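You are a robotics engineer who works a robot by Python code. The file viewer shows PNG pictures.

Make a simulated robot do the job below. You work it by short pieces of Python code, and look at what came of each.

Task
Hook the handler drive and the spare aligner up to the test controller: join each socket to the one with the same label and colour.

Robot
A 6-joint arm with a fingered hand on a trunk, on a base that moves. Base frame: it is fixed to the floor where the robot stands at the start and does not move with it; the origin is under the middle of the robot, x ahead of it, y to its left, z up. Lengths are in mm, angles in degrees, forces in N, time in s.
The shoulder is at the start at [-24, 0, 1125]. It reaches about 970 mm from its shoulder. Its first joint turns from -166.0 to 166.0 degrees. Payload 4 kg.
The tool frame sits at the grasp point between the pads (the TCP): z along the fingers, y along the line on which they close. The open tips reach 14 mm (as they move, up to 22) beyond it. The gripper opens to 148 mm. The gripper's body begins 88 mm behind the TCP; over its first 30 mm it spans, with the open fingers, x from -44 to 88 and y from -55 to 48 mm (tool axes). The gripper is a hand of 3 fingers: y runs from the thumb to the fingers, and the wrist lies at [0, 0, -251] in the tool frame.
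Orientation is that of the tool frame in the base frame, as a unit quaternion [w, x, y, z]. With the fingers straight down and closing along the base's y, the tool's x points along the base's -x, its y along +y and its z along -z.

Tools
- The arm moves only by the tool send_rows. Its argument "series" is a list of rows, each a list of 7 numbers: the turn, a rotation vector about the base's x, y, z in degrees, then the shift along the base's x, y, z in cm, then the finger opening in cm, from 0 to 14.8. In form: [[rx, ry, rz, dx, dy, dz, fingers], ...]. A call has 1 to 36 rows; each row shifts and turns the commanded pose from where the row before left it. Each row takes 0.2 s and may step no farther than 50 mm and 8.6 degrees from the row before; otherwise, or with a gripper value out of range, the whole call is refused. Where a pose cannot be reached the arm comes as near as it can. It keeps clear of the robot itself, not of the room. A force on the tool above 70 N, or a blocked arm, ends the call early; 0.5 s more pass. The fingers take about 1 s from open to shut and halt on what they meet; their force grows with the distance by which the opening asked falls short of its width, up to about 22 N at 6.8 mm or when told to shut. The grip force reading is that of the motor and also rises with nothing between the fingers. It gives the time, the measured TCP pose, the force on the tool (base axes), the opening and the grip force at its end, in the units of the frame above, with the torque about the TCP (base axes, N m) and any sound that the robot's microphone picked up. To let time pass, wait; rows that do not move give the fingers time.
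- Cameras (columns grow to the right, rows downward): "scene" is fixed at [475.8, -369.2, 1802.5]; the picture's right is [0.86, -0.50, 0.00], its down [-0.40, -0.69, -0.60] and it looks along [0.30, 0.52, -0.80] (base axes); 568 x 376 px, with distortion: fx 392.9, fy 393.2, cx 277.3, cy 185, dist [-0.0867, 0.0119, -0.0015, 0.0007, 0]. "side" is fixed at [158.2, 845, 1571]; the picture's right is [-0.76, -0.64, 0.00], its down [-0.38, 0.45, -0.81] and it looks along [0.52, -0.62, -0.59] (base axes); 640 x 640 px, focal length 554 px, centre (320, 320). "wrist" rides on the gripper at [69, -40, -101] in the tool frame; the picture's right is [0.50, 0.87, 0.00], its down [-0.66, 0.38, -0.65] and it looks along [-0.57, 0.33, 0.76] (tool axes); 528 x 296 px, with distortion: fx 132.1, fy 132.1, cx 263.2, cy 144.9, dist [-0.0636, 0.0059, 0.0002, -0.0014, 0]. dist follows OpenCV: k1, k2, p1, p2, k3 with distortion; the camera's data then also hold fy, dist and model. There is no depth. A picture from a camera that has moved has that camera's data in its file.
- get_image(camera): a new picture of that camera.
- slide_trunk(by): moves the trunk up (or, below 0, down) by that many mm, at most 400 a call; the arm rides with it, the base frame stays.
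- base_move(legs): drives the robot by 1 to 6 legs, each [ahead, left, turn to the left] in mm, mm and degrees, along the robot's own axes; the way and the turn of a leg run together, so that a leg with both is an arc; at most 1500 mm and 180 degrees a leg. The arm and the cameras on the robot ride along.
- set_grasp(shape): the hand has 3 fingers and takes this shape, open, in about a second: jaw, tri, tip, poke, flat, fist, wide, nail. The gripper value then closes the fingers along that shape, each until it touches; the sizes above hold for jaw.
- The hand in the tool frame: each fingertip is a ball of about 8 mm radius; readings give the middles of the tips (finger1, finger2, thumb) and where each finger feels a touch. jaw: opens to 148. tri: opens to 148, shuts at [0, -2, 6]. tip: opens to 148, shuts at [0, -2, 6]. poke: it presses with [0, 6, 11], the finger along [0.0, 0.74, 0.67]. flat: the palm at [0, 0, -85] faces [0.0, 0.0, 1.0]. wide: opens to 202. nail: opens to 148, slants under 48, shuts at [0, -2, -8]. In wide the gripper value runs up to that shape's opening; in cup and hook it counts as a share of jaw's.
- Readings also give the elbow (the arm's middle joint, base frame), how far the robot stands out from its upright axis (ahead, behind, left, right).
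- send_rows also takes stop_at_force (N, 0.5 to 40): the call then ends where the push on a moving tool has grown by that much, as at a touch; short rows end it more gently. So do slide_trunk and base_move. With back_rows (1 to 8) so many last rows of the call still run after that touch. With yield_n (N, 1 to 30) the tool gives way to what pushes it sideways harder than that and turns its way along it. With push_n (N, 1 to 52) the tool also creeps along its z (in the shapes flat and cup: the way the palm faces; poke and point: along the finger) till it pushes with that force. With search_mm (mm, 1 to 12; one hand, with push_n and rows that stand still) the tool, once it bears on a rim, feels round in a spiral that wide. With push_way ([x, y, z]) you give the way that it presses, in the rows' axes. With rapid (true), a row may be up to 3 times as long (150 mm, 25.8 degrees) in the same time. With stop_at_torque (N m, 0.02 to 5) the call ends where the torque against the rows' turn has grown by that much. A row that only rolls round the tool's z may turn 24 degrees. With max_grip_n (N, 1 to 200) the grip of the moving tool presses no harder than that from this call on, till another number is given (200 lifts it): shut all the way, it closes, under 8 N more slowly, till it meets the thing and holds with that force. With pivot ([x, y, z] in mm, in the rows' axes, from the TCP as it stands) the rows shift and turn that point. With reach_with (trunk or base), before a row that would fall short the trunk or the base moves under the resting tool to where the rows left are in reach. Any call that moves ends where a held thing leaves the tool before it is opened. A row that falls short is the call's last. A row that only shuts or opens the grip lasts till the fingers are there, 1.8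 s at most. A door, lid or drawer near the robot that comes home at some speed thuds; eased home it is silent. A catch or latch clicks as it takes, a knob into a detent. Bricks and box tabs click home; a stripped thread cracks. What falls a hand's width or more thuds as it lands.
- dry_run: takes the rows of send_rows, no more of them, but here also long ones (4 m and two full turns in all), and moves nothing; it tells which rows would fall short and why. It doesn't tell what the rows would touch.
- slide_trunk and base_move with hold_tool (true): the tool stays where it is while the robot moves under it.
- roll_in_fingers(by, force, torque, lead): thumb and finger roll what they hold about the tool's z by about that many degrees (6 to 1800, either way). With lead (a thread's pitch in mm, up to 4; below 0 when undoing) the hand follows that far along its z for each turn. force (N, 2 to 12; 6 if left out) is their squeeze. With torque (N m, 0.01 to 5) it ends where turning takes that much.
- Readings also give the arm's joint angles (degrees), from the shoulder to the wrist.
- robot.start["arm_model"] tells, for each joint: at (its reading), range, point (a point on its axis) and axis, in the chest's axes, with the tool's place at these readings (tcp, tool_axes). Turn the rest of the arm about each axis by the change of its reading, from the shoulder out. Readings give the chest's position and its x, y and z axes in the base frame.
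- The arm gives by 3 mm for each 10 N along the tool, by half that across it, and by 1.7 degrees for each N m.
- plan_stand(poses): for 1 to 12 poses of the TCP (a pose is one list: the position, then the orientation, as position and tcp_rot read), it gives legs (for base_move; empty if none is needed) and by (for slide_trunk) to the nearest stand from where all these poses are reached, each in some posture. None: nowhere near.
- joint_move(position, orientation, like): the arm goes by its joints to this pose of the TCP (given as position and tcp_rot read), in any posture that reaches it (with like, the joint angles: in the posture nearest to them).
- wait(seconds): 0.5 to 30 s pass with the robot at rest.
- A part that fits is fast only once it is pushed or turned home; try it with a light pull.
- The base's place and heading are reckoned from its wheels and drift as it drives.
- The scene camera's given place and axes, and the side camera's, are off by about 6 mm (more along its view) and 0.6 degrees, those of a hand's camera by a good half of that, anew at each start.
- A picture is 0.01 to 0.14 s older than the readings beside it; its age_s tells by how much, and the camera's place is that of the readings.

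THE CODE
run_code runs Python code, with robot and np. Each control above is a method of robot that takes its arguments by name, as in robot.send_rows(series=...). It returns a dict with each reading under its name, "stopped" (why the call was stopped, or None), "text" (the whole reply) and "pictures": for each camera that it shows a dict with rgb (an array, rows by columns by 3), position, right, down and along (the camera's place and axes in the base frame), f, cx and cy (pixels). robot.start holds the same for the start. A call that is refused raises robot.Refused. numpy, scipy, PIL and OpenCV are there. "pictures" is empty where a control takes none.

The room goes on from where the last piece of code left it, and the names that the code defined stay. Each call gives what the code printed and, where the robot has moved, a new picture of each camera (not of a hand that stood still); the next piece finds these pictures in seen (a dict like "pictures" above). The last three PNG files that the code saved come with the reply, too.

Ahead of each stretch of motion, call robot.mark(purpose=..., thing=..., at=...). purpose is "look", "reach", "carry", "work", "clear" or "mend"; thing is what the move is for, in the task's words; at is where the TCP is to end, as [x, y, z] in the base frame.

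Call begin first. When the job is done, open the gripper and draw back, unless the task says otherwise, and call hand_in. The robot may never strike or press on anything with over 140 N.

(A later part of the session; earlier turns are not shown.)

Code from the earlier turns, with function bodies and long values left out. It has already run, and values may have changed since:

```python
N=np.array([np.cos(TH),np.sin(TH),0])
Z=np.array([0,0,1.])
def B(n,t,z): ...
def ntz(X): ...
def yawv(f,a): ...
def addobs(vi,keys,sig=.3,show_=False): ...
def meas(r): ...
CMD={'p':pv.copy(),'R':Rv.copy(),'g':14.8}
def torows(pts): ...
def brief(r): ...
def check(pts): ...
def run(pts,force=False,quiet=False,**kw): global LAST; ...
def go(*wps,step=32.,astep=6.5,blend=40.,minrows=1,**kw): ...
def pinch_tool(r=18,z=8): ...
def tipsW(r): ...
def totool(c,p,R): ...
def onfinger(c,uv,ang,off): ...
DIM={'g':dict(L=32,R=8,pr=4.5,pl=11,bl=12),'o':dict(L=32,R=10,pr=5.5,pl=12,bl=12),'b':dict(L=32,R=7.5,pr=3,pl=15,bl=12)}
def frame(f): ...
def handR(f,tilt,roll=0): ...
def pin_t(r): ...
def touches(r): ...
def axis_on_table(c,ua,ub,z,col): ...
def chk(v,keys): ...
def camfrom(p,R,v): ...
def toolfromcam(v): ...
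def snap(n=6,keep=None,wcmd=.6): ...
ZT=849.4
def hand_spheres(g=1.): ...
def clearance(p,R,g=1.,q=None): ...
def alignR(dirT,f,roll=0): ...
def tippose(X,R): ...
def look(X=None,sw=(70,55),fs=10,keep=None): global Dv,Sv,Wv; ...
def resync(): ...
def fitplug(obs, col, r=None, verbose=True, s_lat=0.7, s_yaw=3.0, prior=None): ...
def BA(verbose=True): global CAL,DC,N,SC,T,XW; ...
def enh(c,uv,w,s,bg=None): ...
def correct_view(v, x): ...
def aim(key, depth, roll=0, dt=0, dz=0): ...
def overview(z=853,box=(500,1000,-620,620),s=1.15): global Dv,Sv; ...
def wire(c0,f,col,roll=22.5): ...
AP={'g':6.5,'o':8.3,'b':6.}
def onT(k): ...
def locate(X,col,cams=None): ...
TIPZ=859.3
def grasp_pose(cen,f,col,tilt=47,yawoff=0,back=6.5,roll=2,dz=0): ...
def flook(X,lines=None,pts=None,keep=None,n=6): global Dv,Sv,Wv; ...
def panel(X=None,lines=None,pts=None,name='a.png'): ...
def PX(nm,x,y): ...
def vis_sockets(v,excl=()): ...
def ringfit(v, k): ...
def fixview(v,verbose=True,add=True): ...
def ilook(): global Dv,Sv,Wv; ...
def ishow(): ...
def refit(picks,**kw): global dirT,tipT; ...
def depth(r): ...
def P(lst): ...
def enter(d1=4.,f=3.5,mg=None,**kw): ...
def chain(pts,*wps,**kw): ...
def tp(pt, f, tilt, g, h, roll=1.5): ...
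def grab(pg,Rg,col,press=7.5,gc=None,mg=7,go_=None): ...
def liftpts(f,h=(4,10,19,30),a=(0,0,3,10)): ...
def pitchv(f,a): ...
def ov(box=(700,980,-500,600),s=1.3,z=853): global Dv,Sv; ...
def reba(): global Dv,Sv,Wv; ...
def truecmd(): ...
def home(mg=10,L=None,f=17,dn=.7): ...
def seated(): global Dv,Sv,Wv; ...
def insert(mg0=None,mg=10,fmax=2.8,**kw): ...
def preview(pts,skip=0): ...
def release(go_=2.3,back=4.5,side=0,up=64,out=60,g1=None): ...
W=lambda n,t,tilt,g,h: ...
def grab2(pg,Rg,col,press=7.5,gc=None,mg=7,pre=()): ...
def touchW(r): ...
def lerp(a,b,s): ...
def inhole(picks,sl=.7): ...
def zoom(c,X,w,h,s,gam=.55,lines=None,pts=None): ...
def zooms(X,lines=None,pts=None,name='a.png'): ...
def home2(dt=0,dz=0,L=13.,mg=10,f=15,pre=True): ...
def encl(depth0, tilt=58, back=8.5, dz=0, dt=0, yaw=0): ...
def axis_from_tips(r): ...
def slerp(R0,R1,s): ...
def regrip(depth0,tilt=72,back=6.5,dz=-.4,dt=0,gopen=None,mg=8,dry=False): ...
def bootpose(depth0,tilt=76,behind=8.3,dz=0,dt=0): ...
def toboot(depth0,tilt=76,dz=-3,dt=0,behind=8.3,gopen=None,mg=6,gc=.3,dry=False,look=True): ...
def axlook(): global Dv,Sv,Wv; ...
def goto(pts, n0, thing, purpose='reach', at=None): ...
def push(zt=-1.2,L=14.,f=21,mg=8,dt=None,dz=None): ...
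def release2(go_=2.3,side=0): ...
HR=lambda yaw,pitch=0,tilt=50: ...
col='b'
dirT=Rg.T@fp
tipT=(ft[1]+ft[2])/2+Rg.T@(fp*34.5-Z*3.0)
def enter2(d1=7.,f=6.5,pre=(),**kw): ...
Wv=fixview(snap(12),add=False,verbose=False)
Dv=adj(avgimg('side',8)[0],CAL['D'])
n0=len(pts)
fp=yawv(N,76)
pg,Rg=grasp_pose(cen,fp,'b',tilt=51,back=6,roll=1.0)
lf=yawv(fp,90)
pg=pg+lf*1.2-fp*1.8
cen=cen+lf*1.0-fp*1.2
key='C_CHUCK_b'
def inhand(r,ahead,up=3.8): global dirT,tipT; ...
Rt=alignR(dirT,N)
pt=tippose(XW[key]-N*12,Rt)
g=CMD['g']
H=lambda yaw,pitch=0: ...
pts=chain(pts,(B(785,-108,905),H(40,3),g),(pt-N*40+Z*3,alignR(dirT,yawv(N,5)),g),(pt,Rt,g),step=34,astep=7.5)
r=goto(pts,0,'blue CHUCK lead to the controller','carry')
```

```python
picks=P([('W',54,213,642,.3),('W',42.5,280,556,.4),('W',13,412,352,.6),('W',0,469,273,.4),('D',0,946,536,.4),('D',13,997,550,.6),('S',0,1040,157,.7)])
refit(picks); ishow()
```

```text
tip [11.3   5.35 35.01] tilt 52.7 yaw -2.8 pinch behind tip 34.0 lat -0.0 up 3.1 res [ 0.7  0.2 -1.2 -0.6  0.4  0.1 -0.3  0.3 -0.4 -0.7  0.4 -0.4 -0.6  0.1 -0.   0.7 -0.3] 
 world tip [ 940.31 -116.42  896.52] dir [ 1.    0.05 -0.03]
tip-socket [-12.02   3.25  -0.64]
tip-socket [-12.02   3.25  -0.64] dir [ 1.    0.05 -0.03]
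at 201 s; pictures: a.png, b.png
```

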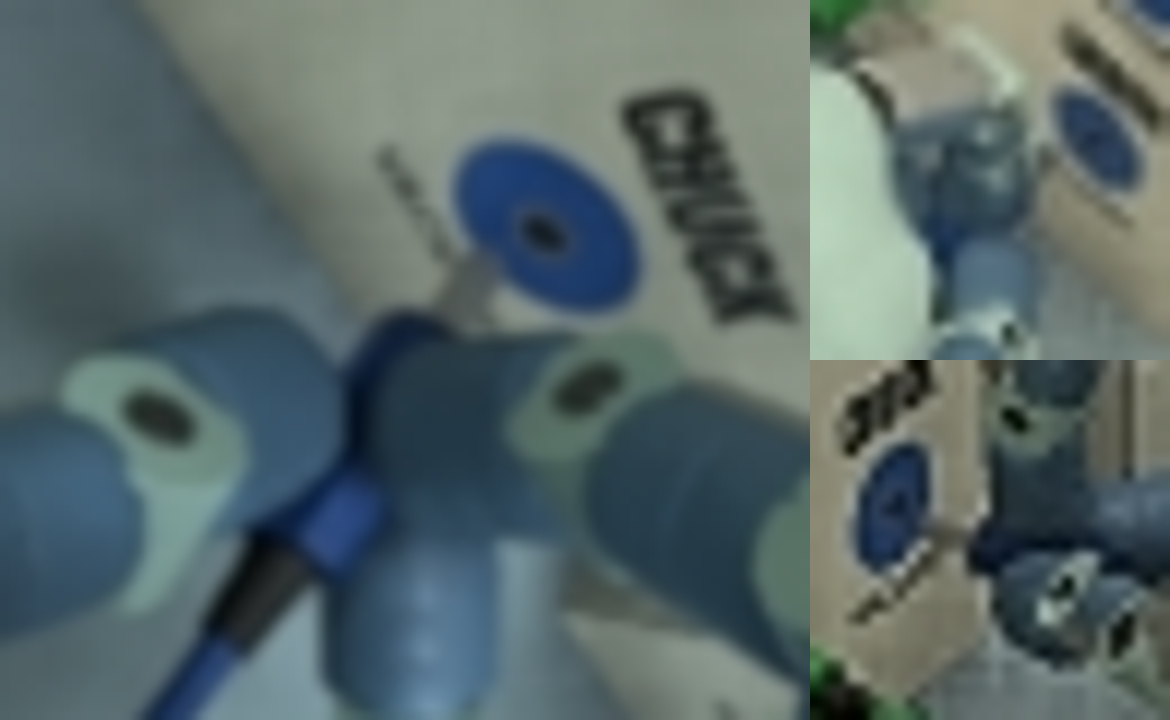

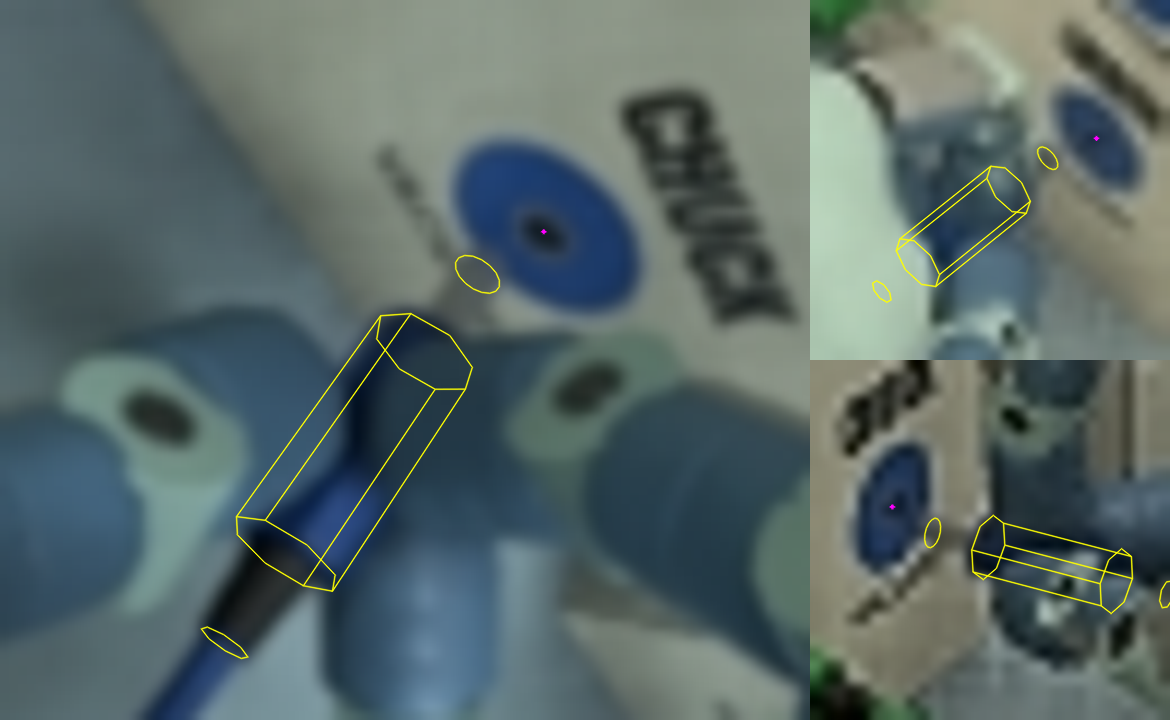

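```python
def enter3(d1=6.,f=5.5,**kw):
    global Wv
    truecmd(); g=CMD['g']
    robot.mark(purpose='work',thing='plug into '+key,at=list(map(float,aim(key,DIM[col]['pl'])[0])))
    d0=(Wv['p']+Wv['R']@tipT-XW[key])@N
    run([aim(key,d0*.5-2,**kw)+(g,),aim(key,-4,**kw)+(g,)],quiet=True)
    Wv=fixview(snap(6),verbose=False); print('before hole',ntz(Wv['p']+Wv['R']@tipT-XW[key])); truecmd()
    return enter2(d1=d1,f=f,**kw)
r=enter3()
```

```text
true-cmd [-0.37  0.27  0.43] rot [-0.06  0.05 -0.02] rms 1.67
before hole [-4.4   0.26  0.33]
entered? [ 3.61 -0.05  1.2 ] F [-3.73 -0.01 -0.5 ] grip 6.8 11.8 [[4.7, 3.2, 3.0], [-10.7, 7.9, 5.8], [0.4, -13.6, 5.3]] []

 true-cmd [-1.86 -0.43  0.35] rot [-0.02 -0.04  0.03] rms 0.37
hand says [ 4.12 -0.39  0.3 ]
at 204 s; pictures: scene, wrist, side, a.png
```

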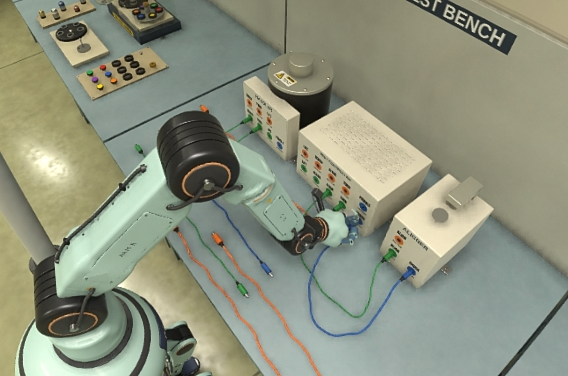

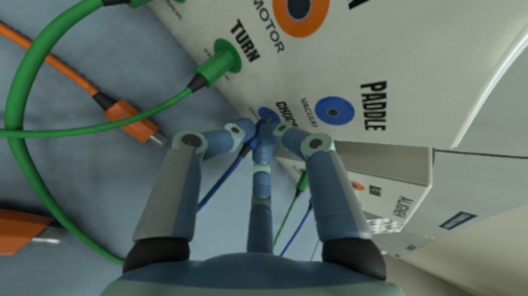

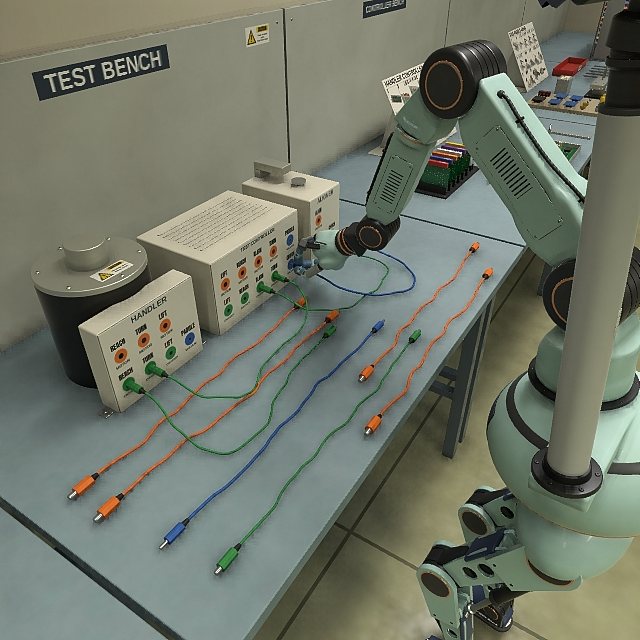

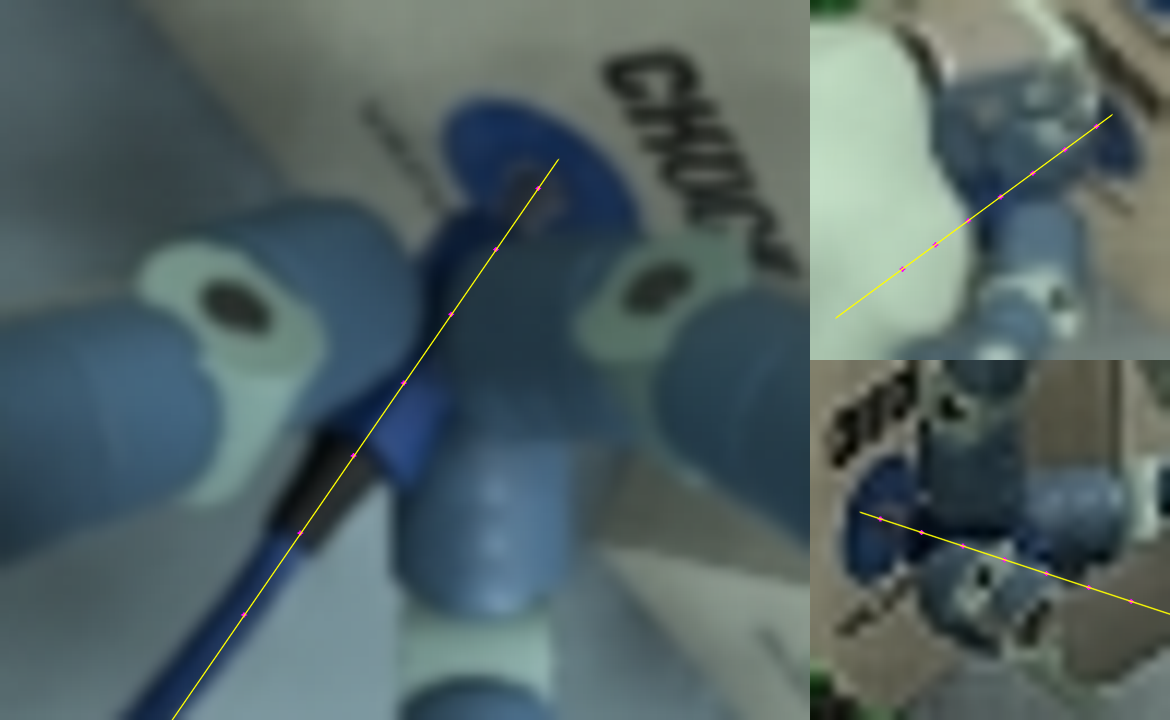

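```python
r=toboot(2.8,dz=-3.0,dt=0,mg=5,gopen=2.2)
```

```text
shift [-20.1   -0.28 -12.46]
True 14.51433970367978 [ 12.  49. 122. -19. -74.  62.] ((30.5, 'C', 5), (21.0, 11))
t 206.4 ntz [ 898.91 -119.37  897.5 ] err [-2.04  0.3   1.18] [ 0.1  -0.02 -0.33] F [-2.05 -0.23  1.3 ] M [0.01, -0.08, 0.0] gap 5.6 5.6 q [11.4, 48.7, 0.0, 122.0, -18.7, -74.8, 62.1] 
  tips [[7.7, 5.1, 5.0], [-7.9, 6.1, 6.1], [-0.2, -11.3, 6.1]] ['mean force: [-0.98, -0.07, 0.43]', 'touch: [[5.4, 3.1, 11.6], [-5.0, 0.9, 5.7], [-1.3, -5.5, 5.8]]', "joints allow a turn about the tool's z of: [110.0, -230.0]"] stopped: None
[[911.7, -119.4, 900.7], [903.5, -122.7, 892.4], [903.6, -115.3, 892.3]]

 true-cmd [-2.23 -0.74  0.4 ] rot [-0.06  0.02  0.03] rms 1.09
tips [[-46.5, -1.3, 7.3], [-48.6, -10.0, -5.6], [-49.0, 8.9, -7.6]] circumcentre t,z [-0.1 -2.9] radius 10.2
at 206 s; pictures: scene, wrist, side, a.png
```

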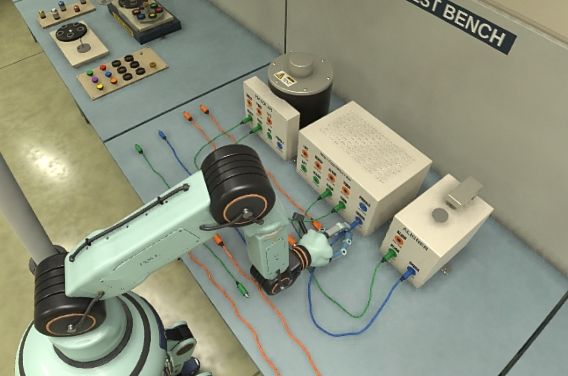

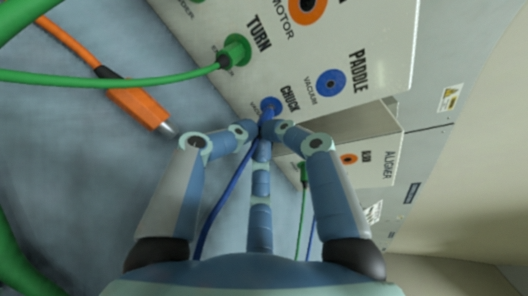

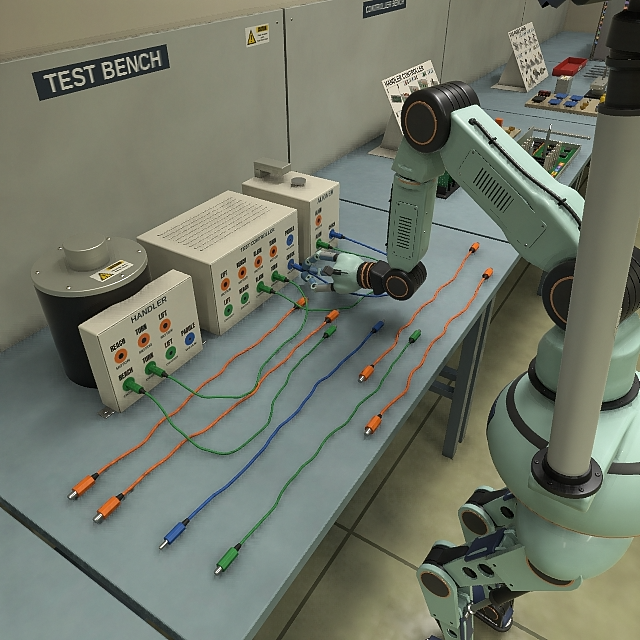

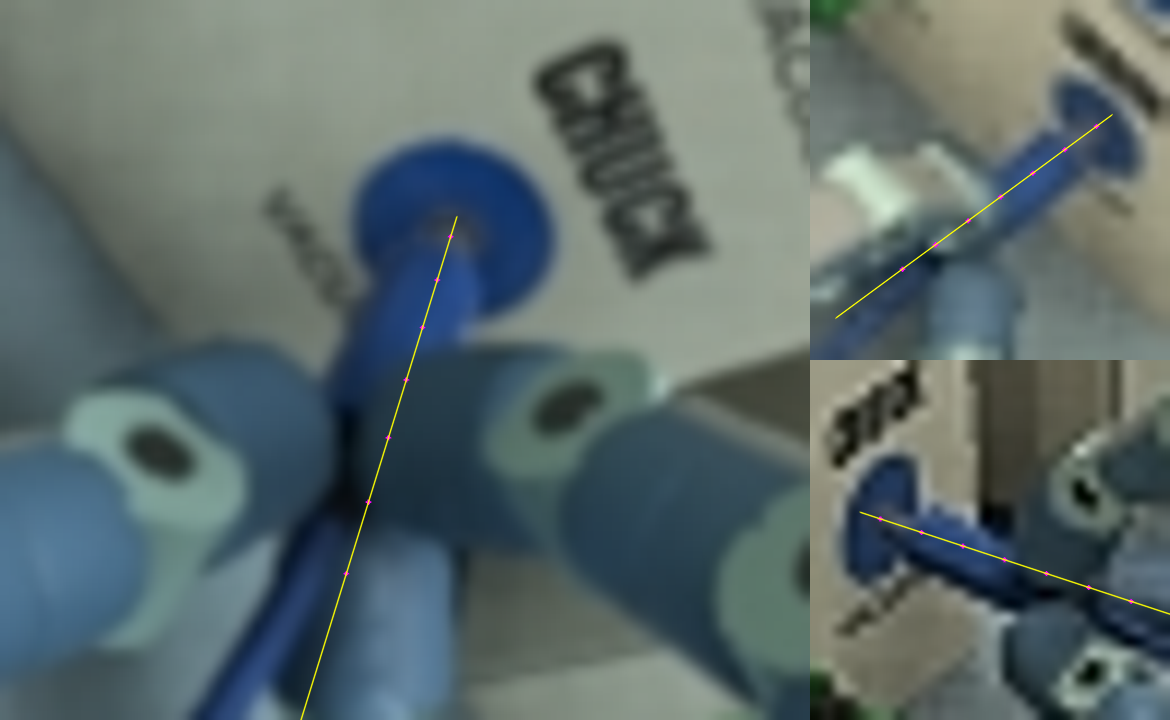

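```python
r=push(zt=-1.8,L=18.5,f=19)
```

```text
correct 0.5 4.8
t 209.2 ntz [ 910.89 -119.54  905.2 ] err [-8.56 -0.41  4.1 ] [ 0.1  -0.21 -0.44] F [-16.25  -1.58   4.3 ] M [-0.02, -0.08, -0.03] gap 4.9 6.4 q [10.8, 48.1, 0.0, 120.2, -18.3, -72.4, 62.9] 
  tips [[4.4, 4.3, 4.1], [-9.5, 4.8, 6.1], [-0.2, -11.3, 6.1]] ['touch: [[2.9, 2.0, 10.9], [-5.6, 1.5, 6.9], [-0.5, -6.3, 6.1]]', "joints allow a turn about the tool's z of: [110.0, -230.0]", 'heard: snap'] stopped: None
depth [-4.46  0.85 11.81] tips [[-36.0, -1.5, 12.9], [-37.0, -8.8, 0.9], [-36.8, 9.8, 0.9]]

 true-cmd [-8.23 -0.88  2.36] rot [-0.02 -0.01  0.06] rms 0.91
tips [[-35.7, -1.9, 11.1], [-36.6, -9.3, -0.8], [-36.5, 9.3, -0.8]] circumcentre t,z [0.  1.7] radius 9.6
SNAP 7
at 209 s; pictures: scene, wrist, side, a.png
```

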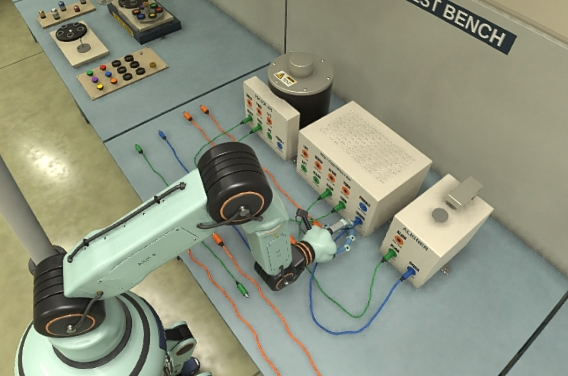

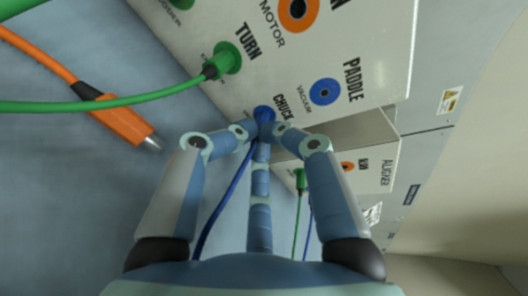

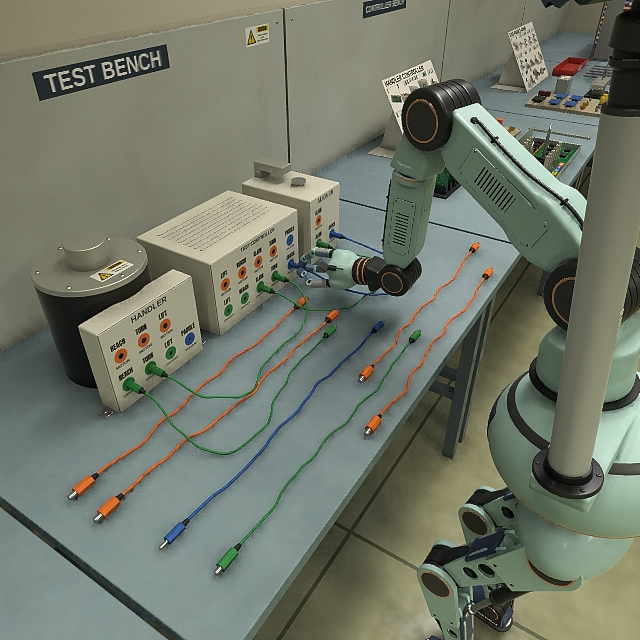

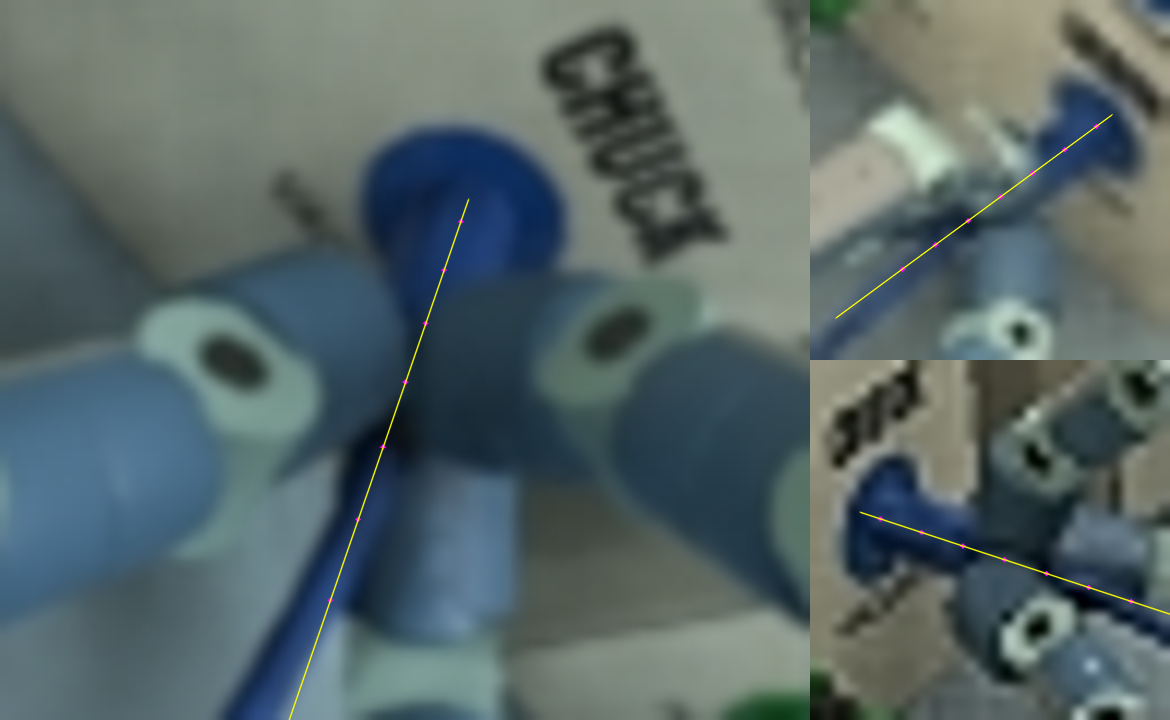

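```python
pts=release2(2.2); n0=len(pts)
col='g'; cen=locate(B(761,8,856),'g',cams=(Dv,)); print(ntz(cen)); cen=B(761,7,ZT+AP['g']); fp=yawv(N,-90)
gm=cen-fp*6; hv=tp(gm-N*.5,fp,46,2.1,17)
pts=chain(pts,(B(800,-60,965),HR(-30,0,58),2.1),(hv[0]+Z*30-fp*5,HR(-82,0,46),2.1),hv,step=42,astep=7.5)
preview(pts)
run(pts[:n0+1],quiet=True)
r=goto(pts[n0+1:],0,'green REACH lead, controller end',at=hv[0]-Z*17); print(ntz(tipsW(r)))
flook(cen,lines=wire(cen,fp,col),pts=[np.r_[x[:2],TIPZ] for x in tipsW(r)[1:]])
```

```text
[760.08   7.31 856.7 ] 
[760.08   7.31 855.9 ]
rows 21 ok True dq 14 qmin [-30.  23. 105. -20. -73.  31.] qmax [ 12.  49. 139. 126. -50.  63.] box (21.9, 'C', 5) end ((95.5, 'C', 1), (16.7, 9)) table (16.7, 9)
t 214.3 ntz [761.14  11.68 887.7 ] err [0.92 0.78 0.58] [-0.11 -0.23 -0.07] F [-0.03 -1.   -0.5 ] M [0.02, 0.0, 0.01] gap 22.1 0.1 q [-28.8, 40.9, 0.0, 104.9, 125.7, -62.6, 34.4] 
  tips [[15.9, 9.4, 5.6], [-16.4, 9.8, 5.8], [0.2, -19.2, 6.0]] ["joints allow a turn about the tool's z of: [130.0, -200.0]"] stopped: None
[[760.64  -5.16 897.13]
 [744.78  13.96 876.48]
 [778.19  13.86 877.25]]
at 214 s; pictures: scene, wrist, side, a.png
```

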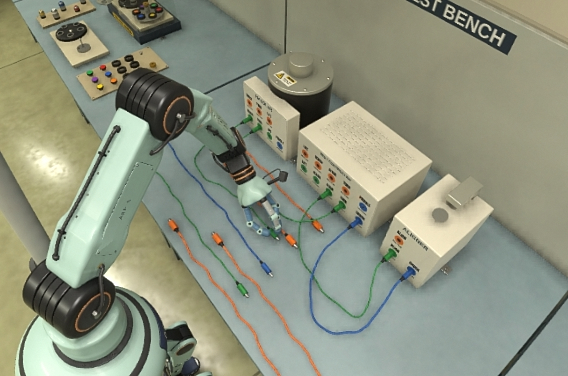

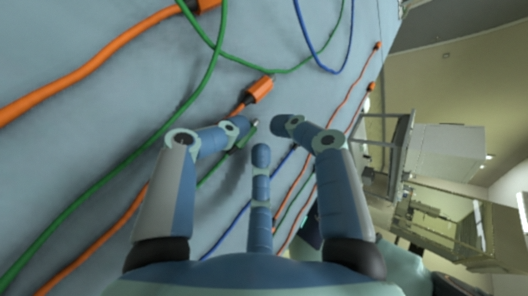

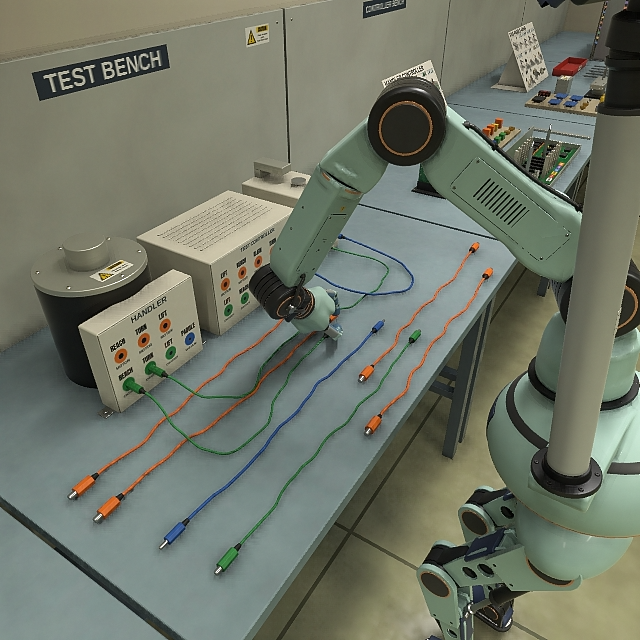

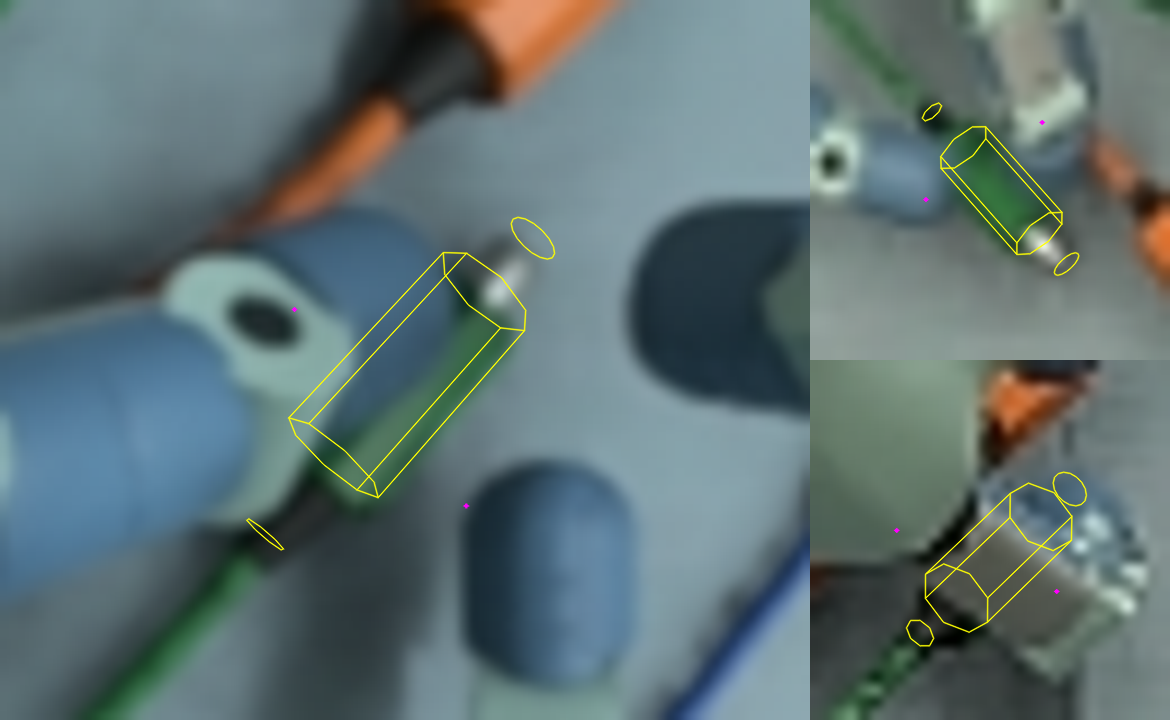

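```python
cen=B(760.4,10,ZT+AP['g']); gm=cen-fp*6-N*1.5
pts=[tp(gm,fp,46,2.1,9),tp(gm,fp,46,2.1,3),tp(gm-N*.5,fp,46,2.1,.3),tp(gm-N*5,fp,47,2.1,0),tp(gm-N*11,fp,48.5,2.1,0),tp(gm-N*14.5,fp,50,2.1,0),tp(gm-N*12.5,fp,50,2.1,0)]
r=run(pts); print(ntz(tipsW(r)))
cen=cen-N*13
flook(cen,lines=wire(cen,fp,col))
```

```text
t 216.0 ntz [746.5   14.62 870.6 ] err [ 0.38 -0.03  0.36] [ 0.03  0.01 -0.21] F [-0.1   0.01 -0.5 ] M [-0.02, -0.03, -0.01] gap 21.2 0.1 q [-30.8, 44.1, 0.0, 105.6, 123.8, -64.7, 39.2] 
  tips [[15.9, 9.4, 5.6], [-16.4, 9.8, 5.8], [-0.5, -17.6, 6.2]] ["joints allow a turn about the tool's z of: [130.0, -210.0]"] stopped: None
[[745.97  -1.54 881.13]
 [730.1   16.23 859.32]
 [761.78  15.76 859.94]]
at 216 s; pictures: scene, wrist, side, a.png
```

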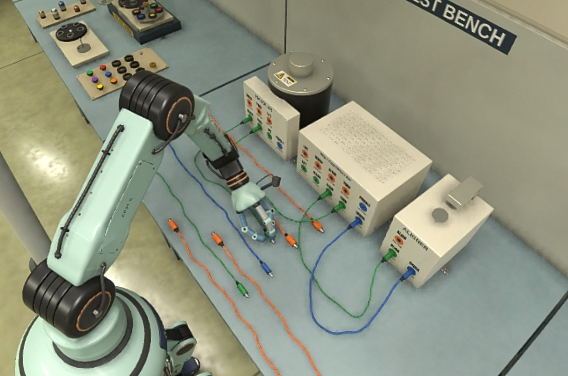

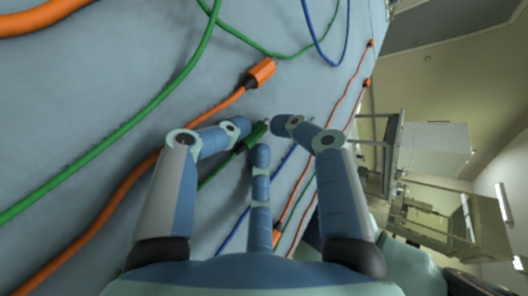

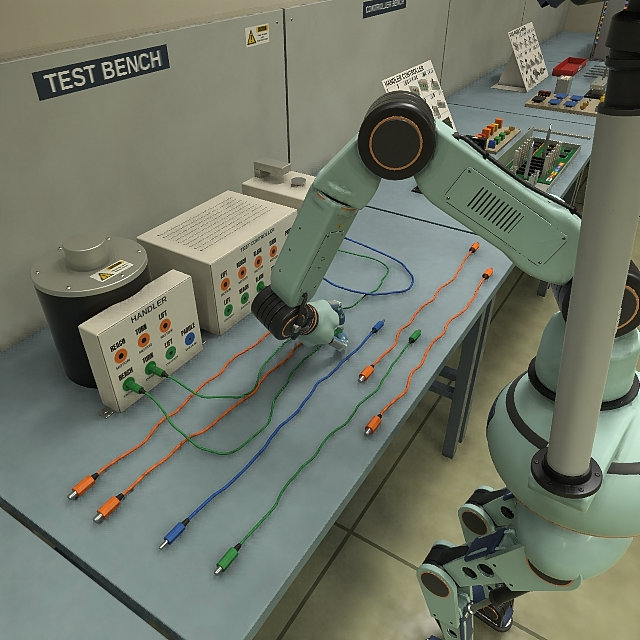

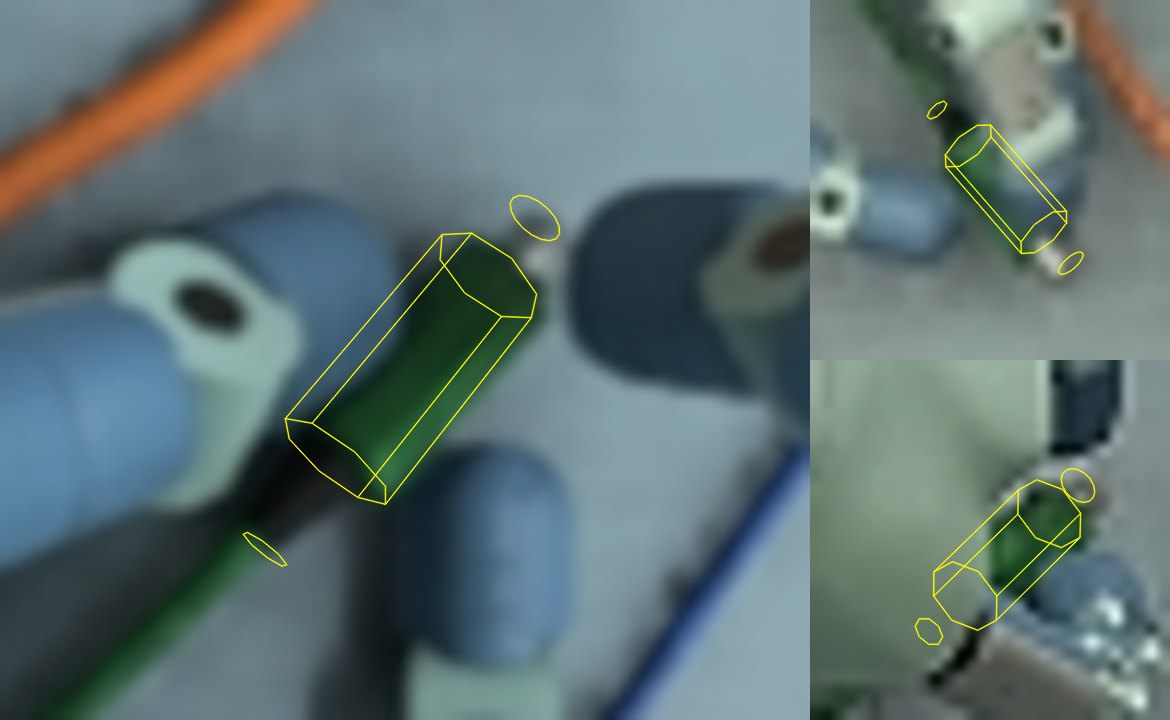

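```python
cen=cen-N*1.3; fp=yawv(N,-94)
pg,Rg=grasp_pose(cen,fp,'g',tilt=51,back=5.8,roll=1.0)
r=grab2(pg,Rg,col,press=8); print(touchW(r))
flook(cen,lines=wire(cen,fp,col))
```

```text
t 217.3 ntz [747.57  15.89 866.8 ] err [1.23 0.06 4.15] [-0.11 -0.25 -0.18] F [ 2.7   0.55 10.4 ] M [-0.04, -0.1, 0.0] gap 15.0 7.3 q [-30.4, 46.4, 0.0, 101.6, 127.1, -67.8, 38.8] 
  tips [[8.2, 4.7, 3.1], [-11.9, 9.5, 5.8], [0.6, -12.6, 4.6]] ['touch: [[5.3, 2.9, 11.6], [-10.2, 3.9, 6.0], [-4.5, -12.0, 9.4]]', "joints allow a turn about the tool's z of: [130.0, -210.0]"] stopped: None
tips [746.88   7.58 872.21 733.53  15.89 858.53 758.92  15.11 859.66] pinch dist 25.4
[[746.8, 3.1, 864.2], [739.3, 16.1, 857.5], [755.9, 14.2, 853.4]]
at 217 s; pictures: scene, wrist, side, a.png
```

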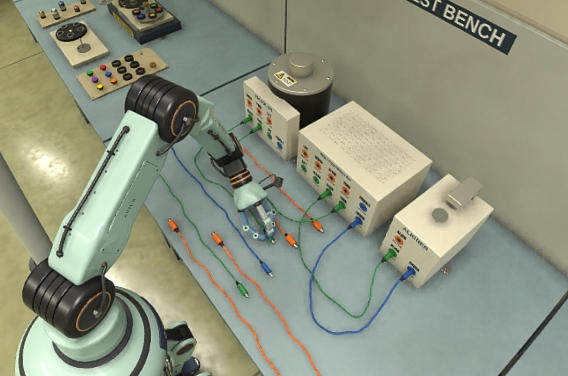

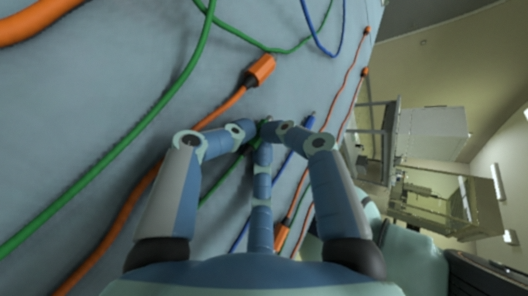

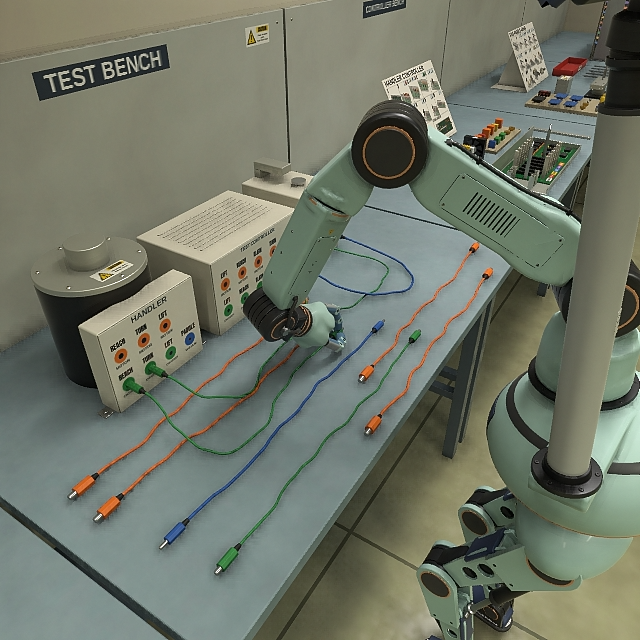

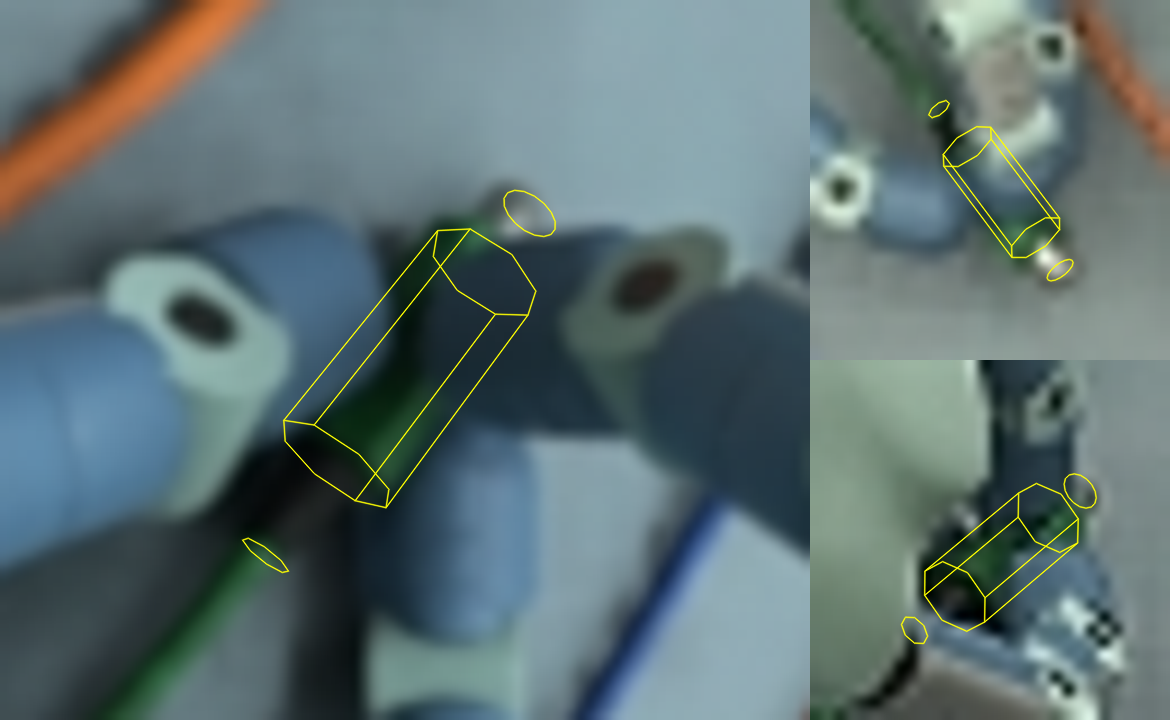

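```python
key='C_REACH_g'
inhand(r,31,3.8)
Rt=alignR(dirT,N); pt=tippose(XW[key]-N*12,Rt); g=CMD['g']
pts=liftpts(fp,h=(4,10,19),a=(0,0,2))
pts=chain(pts,(B(765,5,905),H(-62,2),g),(B(815,35,918),H(-22,2),g),(pt-N*30+Z*3,alignR(dirT,yawv(N,-3)),g),(pt,Rt,g),step=34,astep=7.5)
preview(pts)
r=goto(pts,0,'green REACH lead to the controller','carry'); ilook()
```

```text
rows 20 ok True dq 9 qmin [-32.  30. 102.  11. -68.  37.] qmax [-14.  47. 133. 127. -33.  53.] box (19.7, 'C', 5) end ((19.7, 'C', 5), (40.7, 9)) table (-1.4, 9)
t 220.1 ntz [778.66  14.5  910.3 ] err [-130.2   -41.96    1.66] [  0.3   -2.34 -51.32] F [-0.63 -0.22 -0.1 ] M [-0.01, 0.01, -0.03] gap 10.9 7.1 q [-31.2, 33.7, 0.0, 126.1, 84.4, -54.4, 43.6] 
  tips [[6.3, 2.9, 2.6], [-7.3, 2.4, 3.4], [0.3, -9.9, 4.4]] ["joints allow a turn about the tool's z of: [130.0, -210.0]", 'stopped in row 12: the held thing left the tool; the commanded pose is now the measured one'] stopped: stopped in row 12: the held thing left the tool; the commanded pose is now the measured one

 true-cmd [-52.48 -17.1    0.03] rot [0. 0. 0.] rms None
tip-socket [-69.15 -32.61   0.76] dir [ 0.87 -0.5   0.02]
at 220 s; pictures: scene, wrist, side, a.png, b.png
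```

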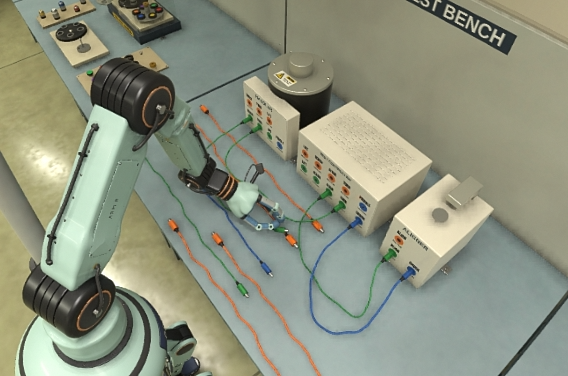

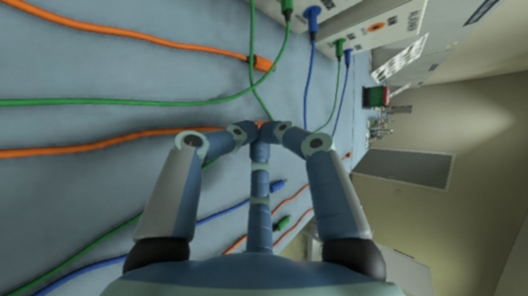

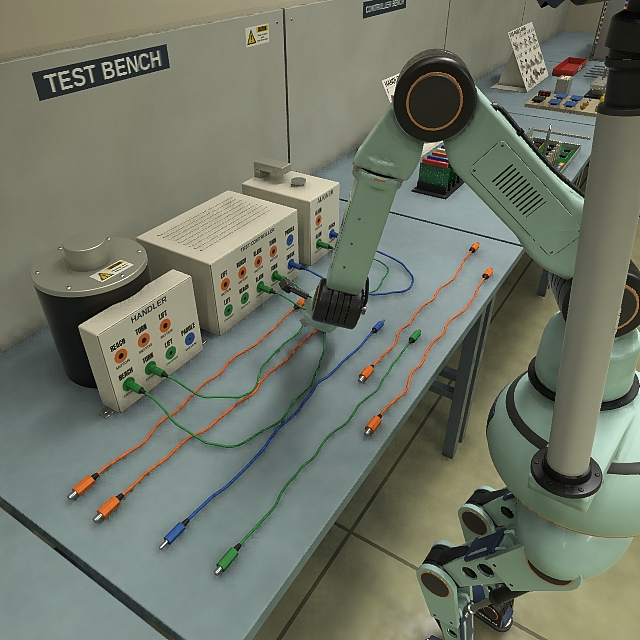

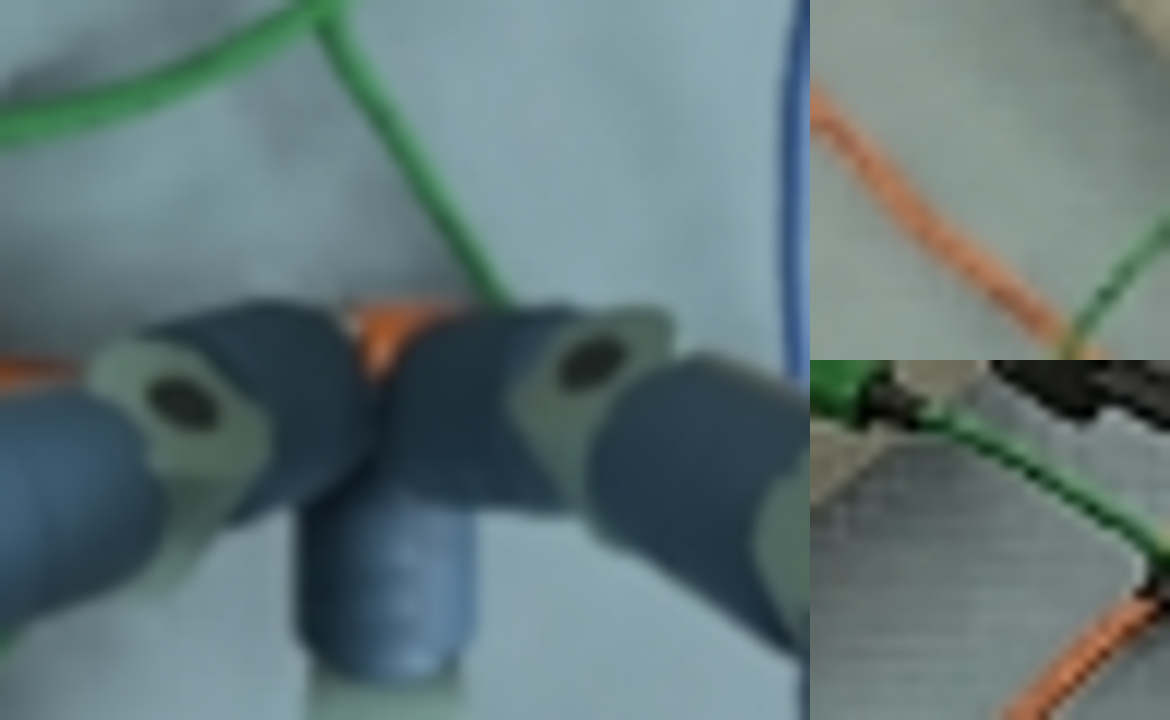

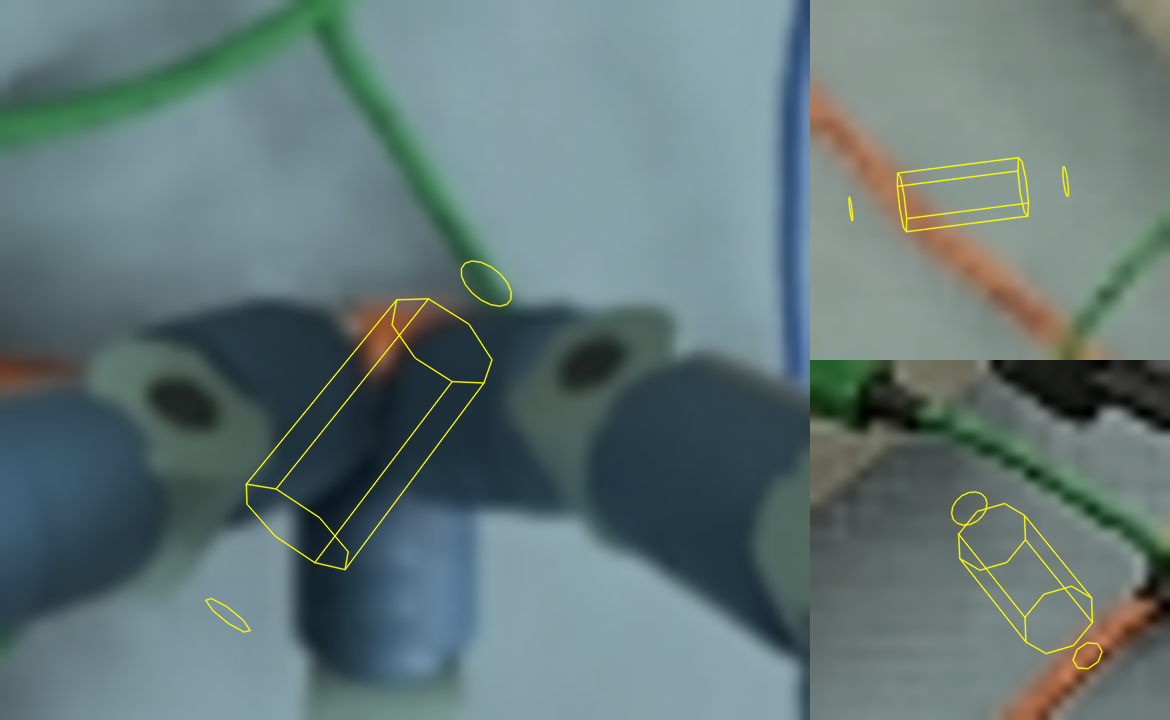

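```python
resync(); CMD['g']=1.0; ov((640,900,-120,420),s=2.4)
cen=B(770,5,856); flook(cen)
```

```text
at 220 s; pictures: c.png, a.png
```

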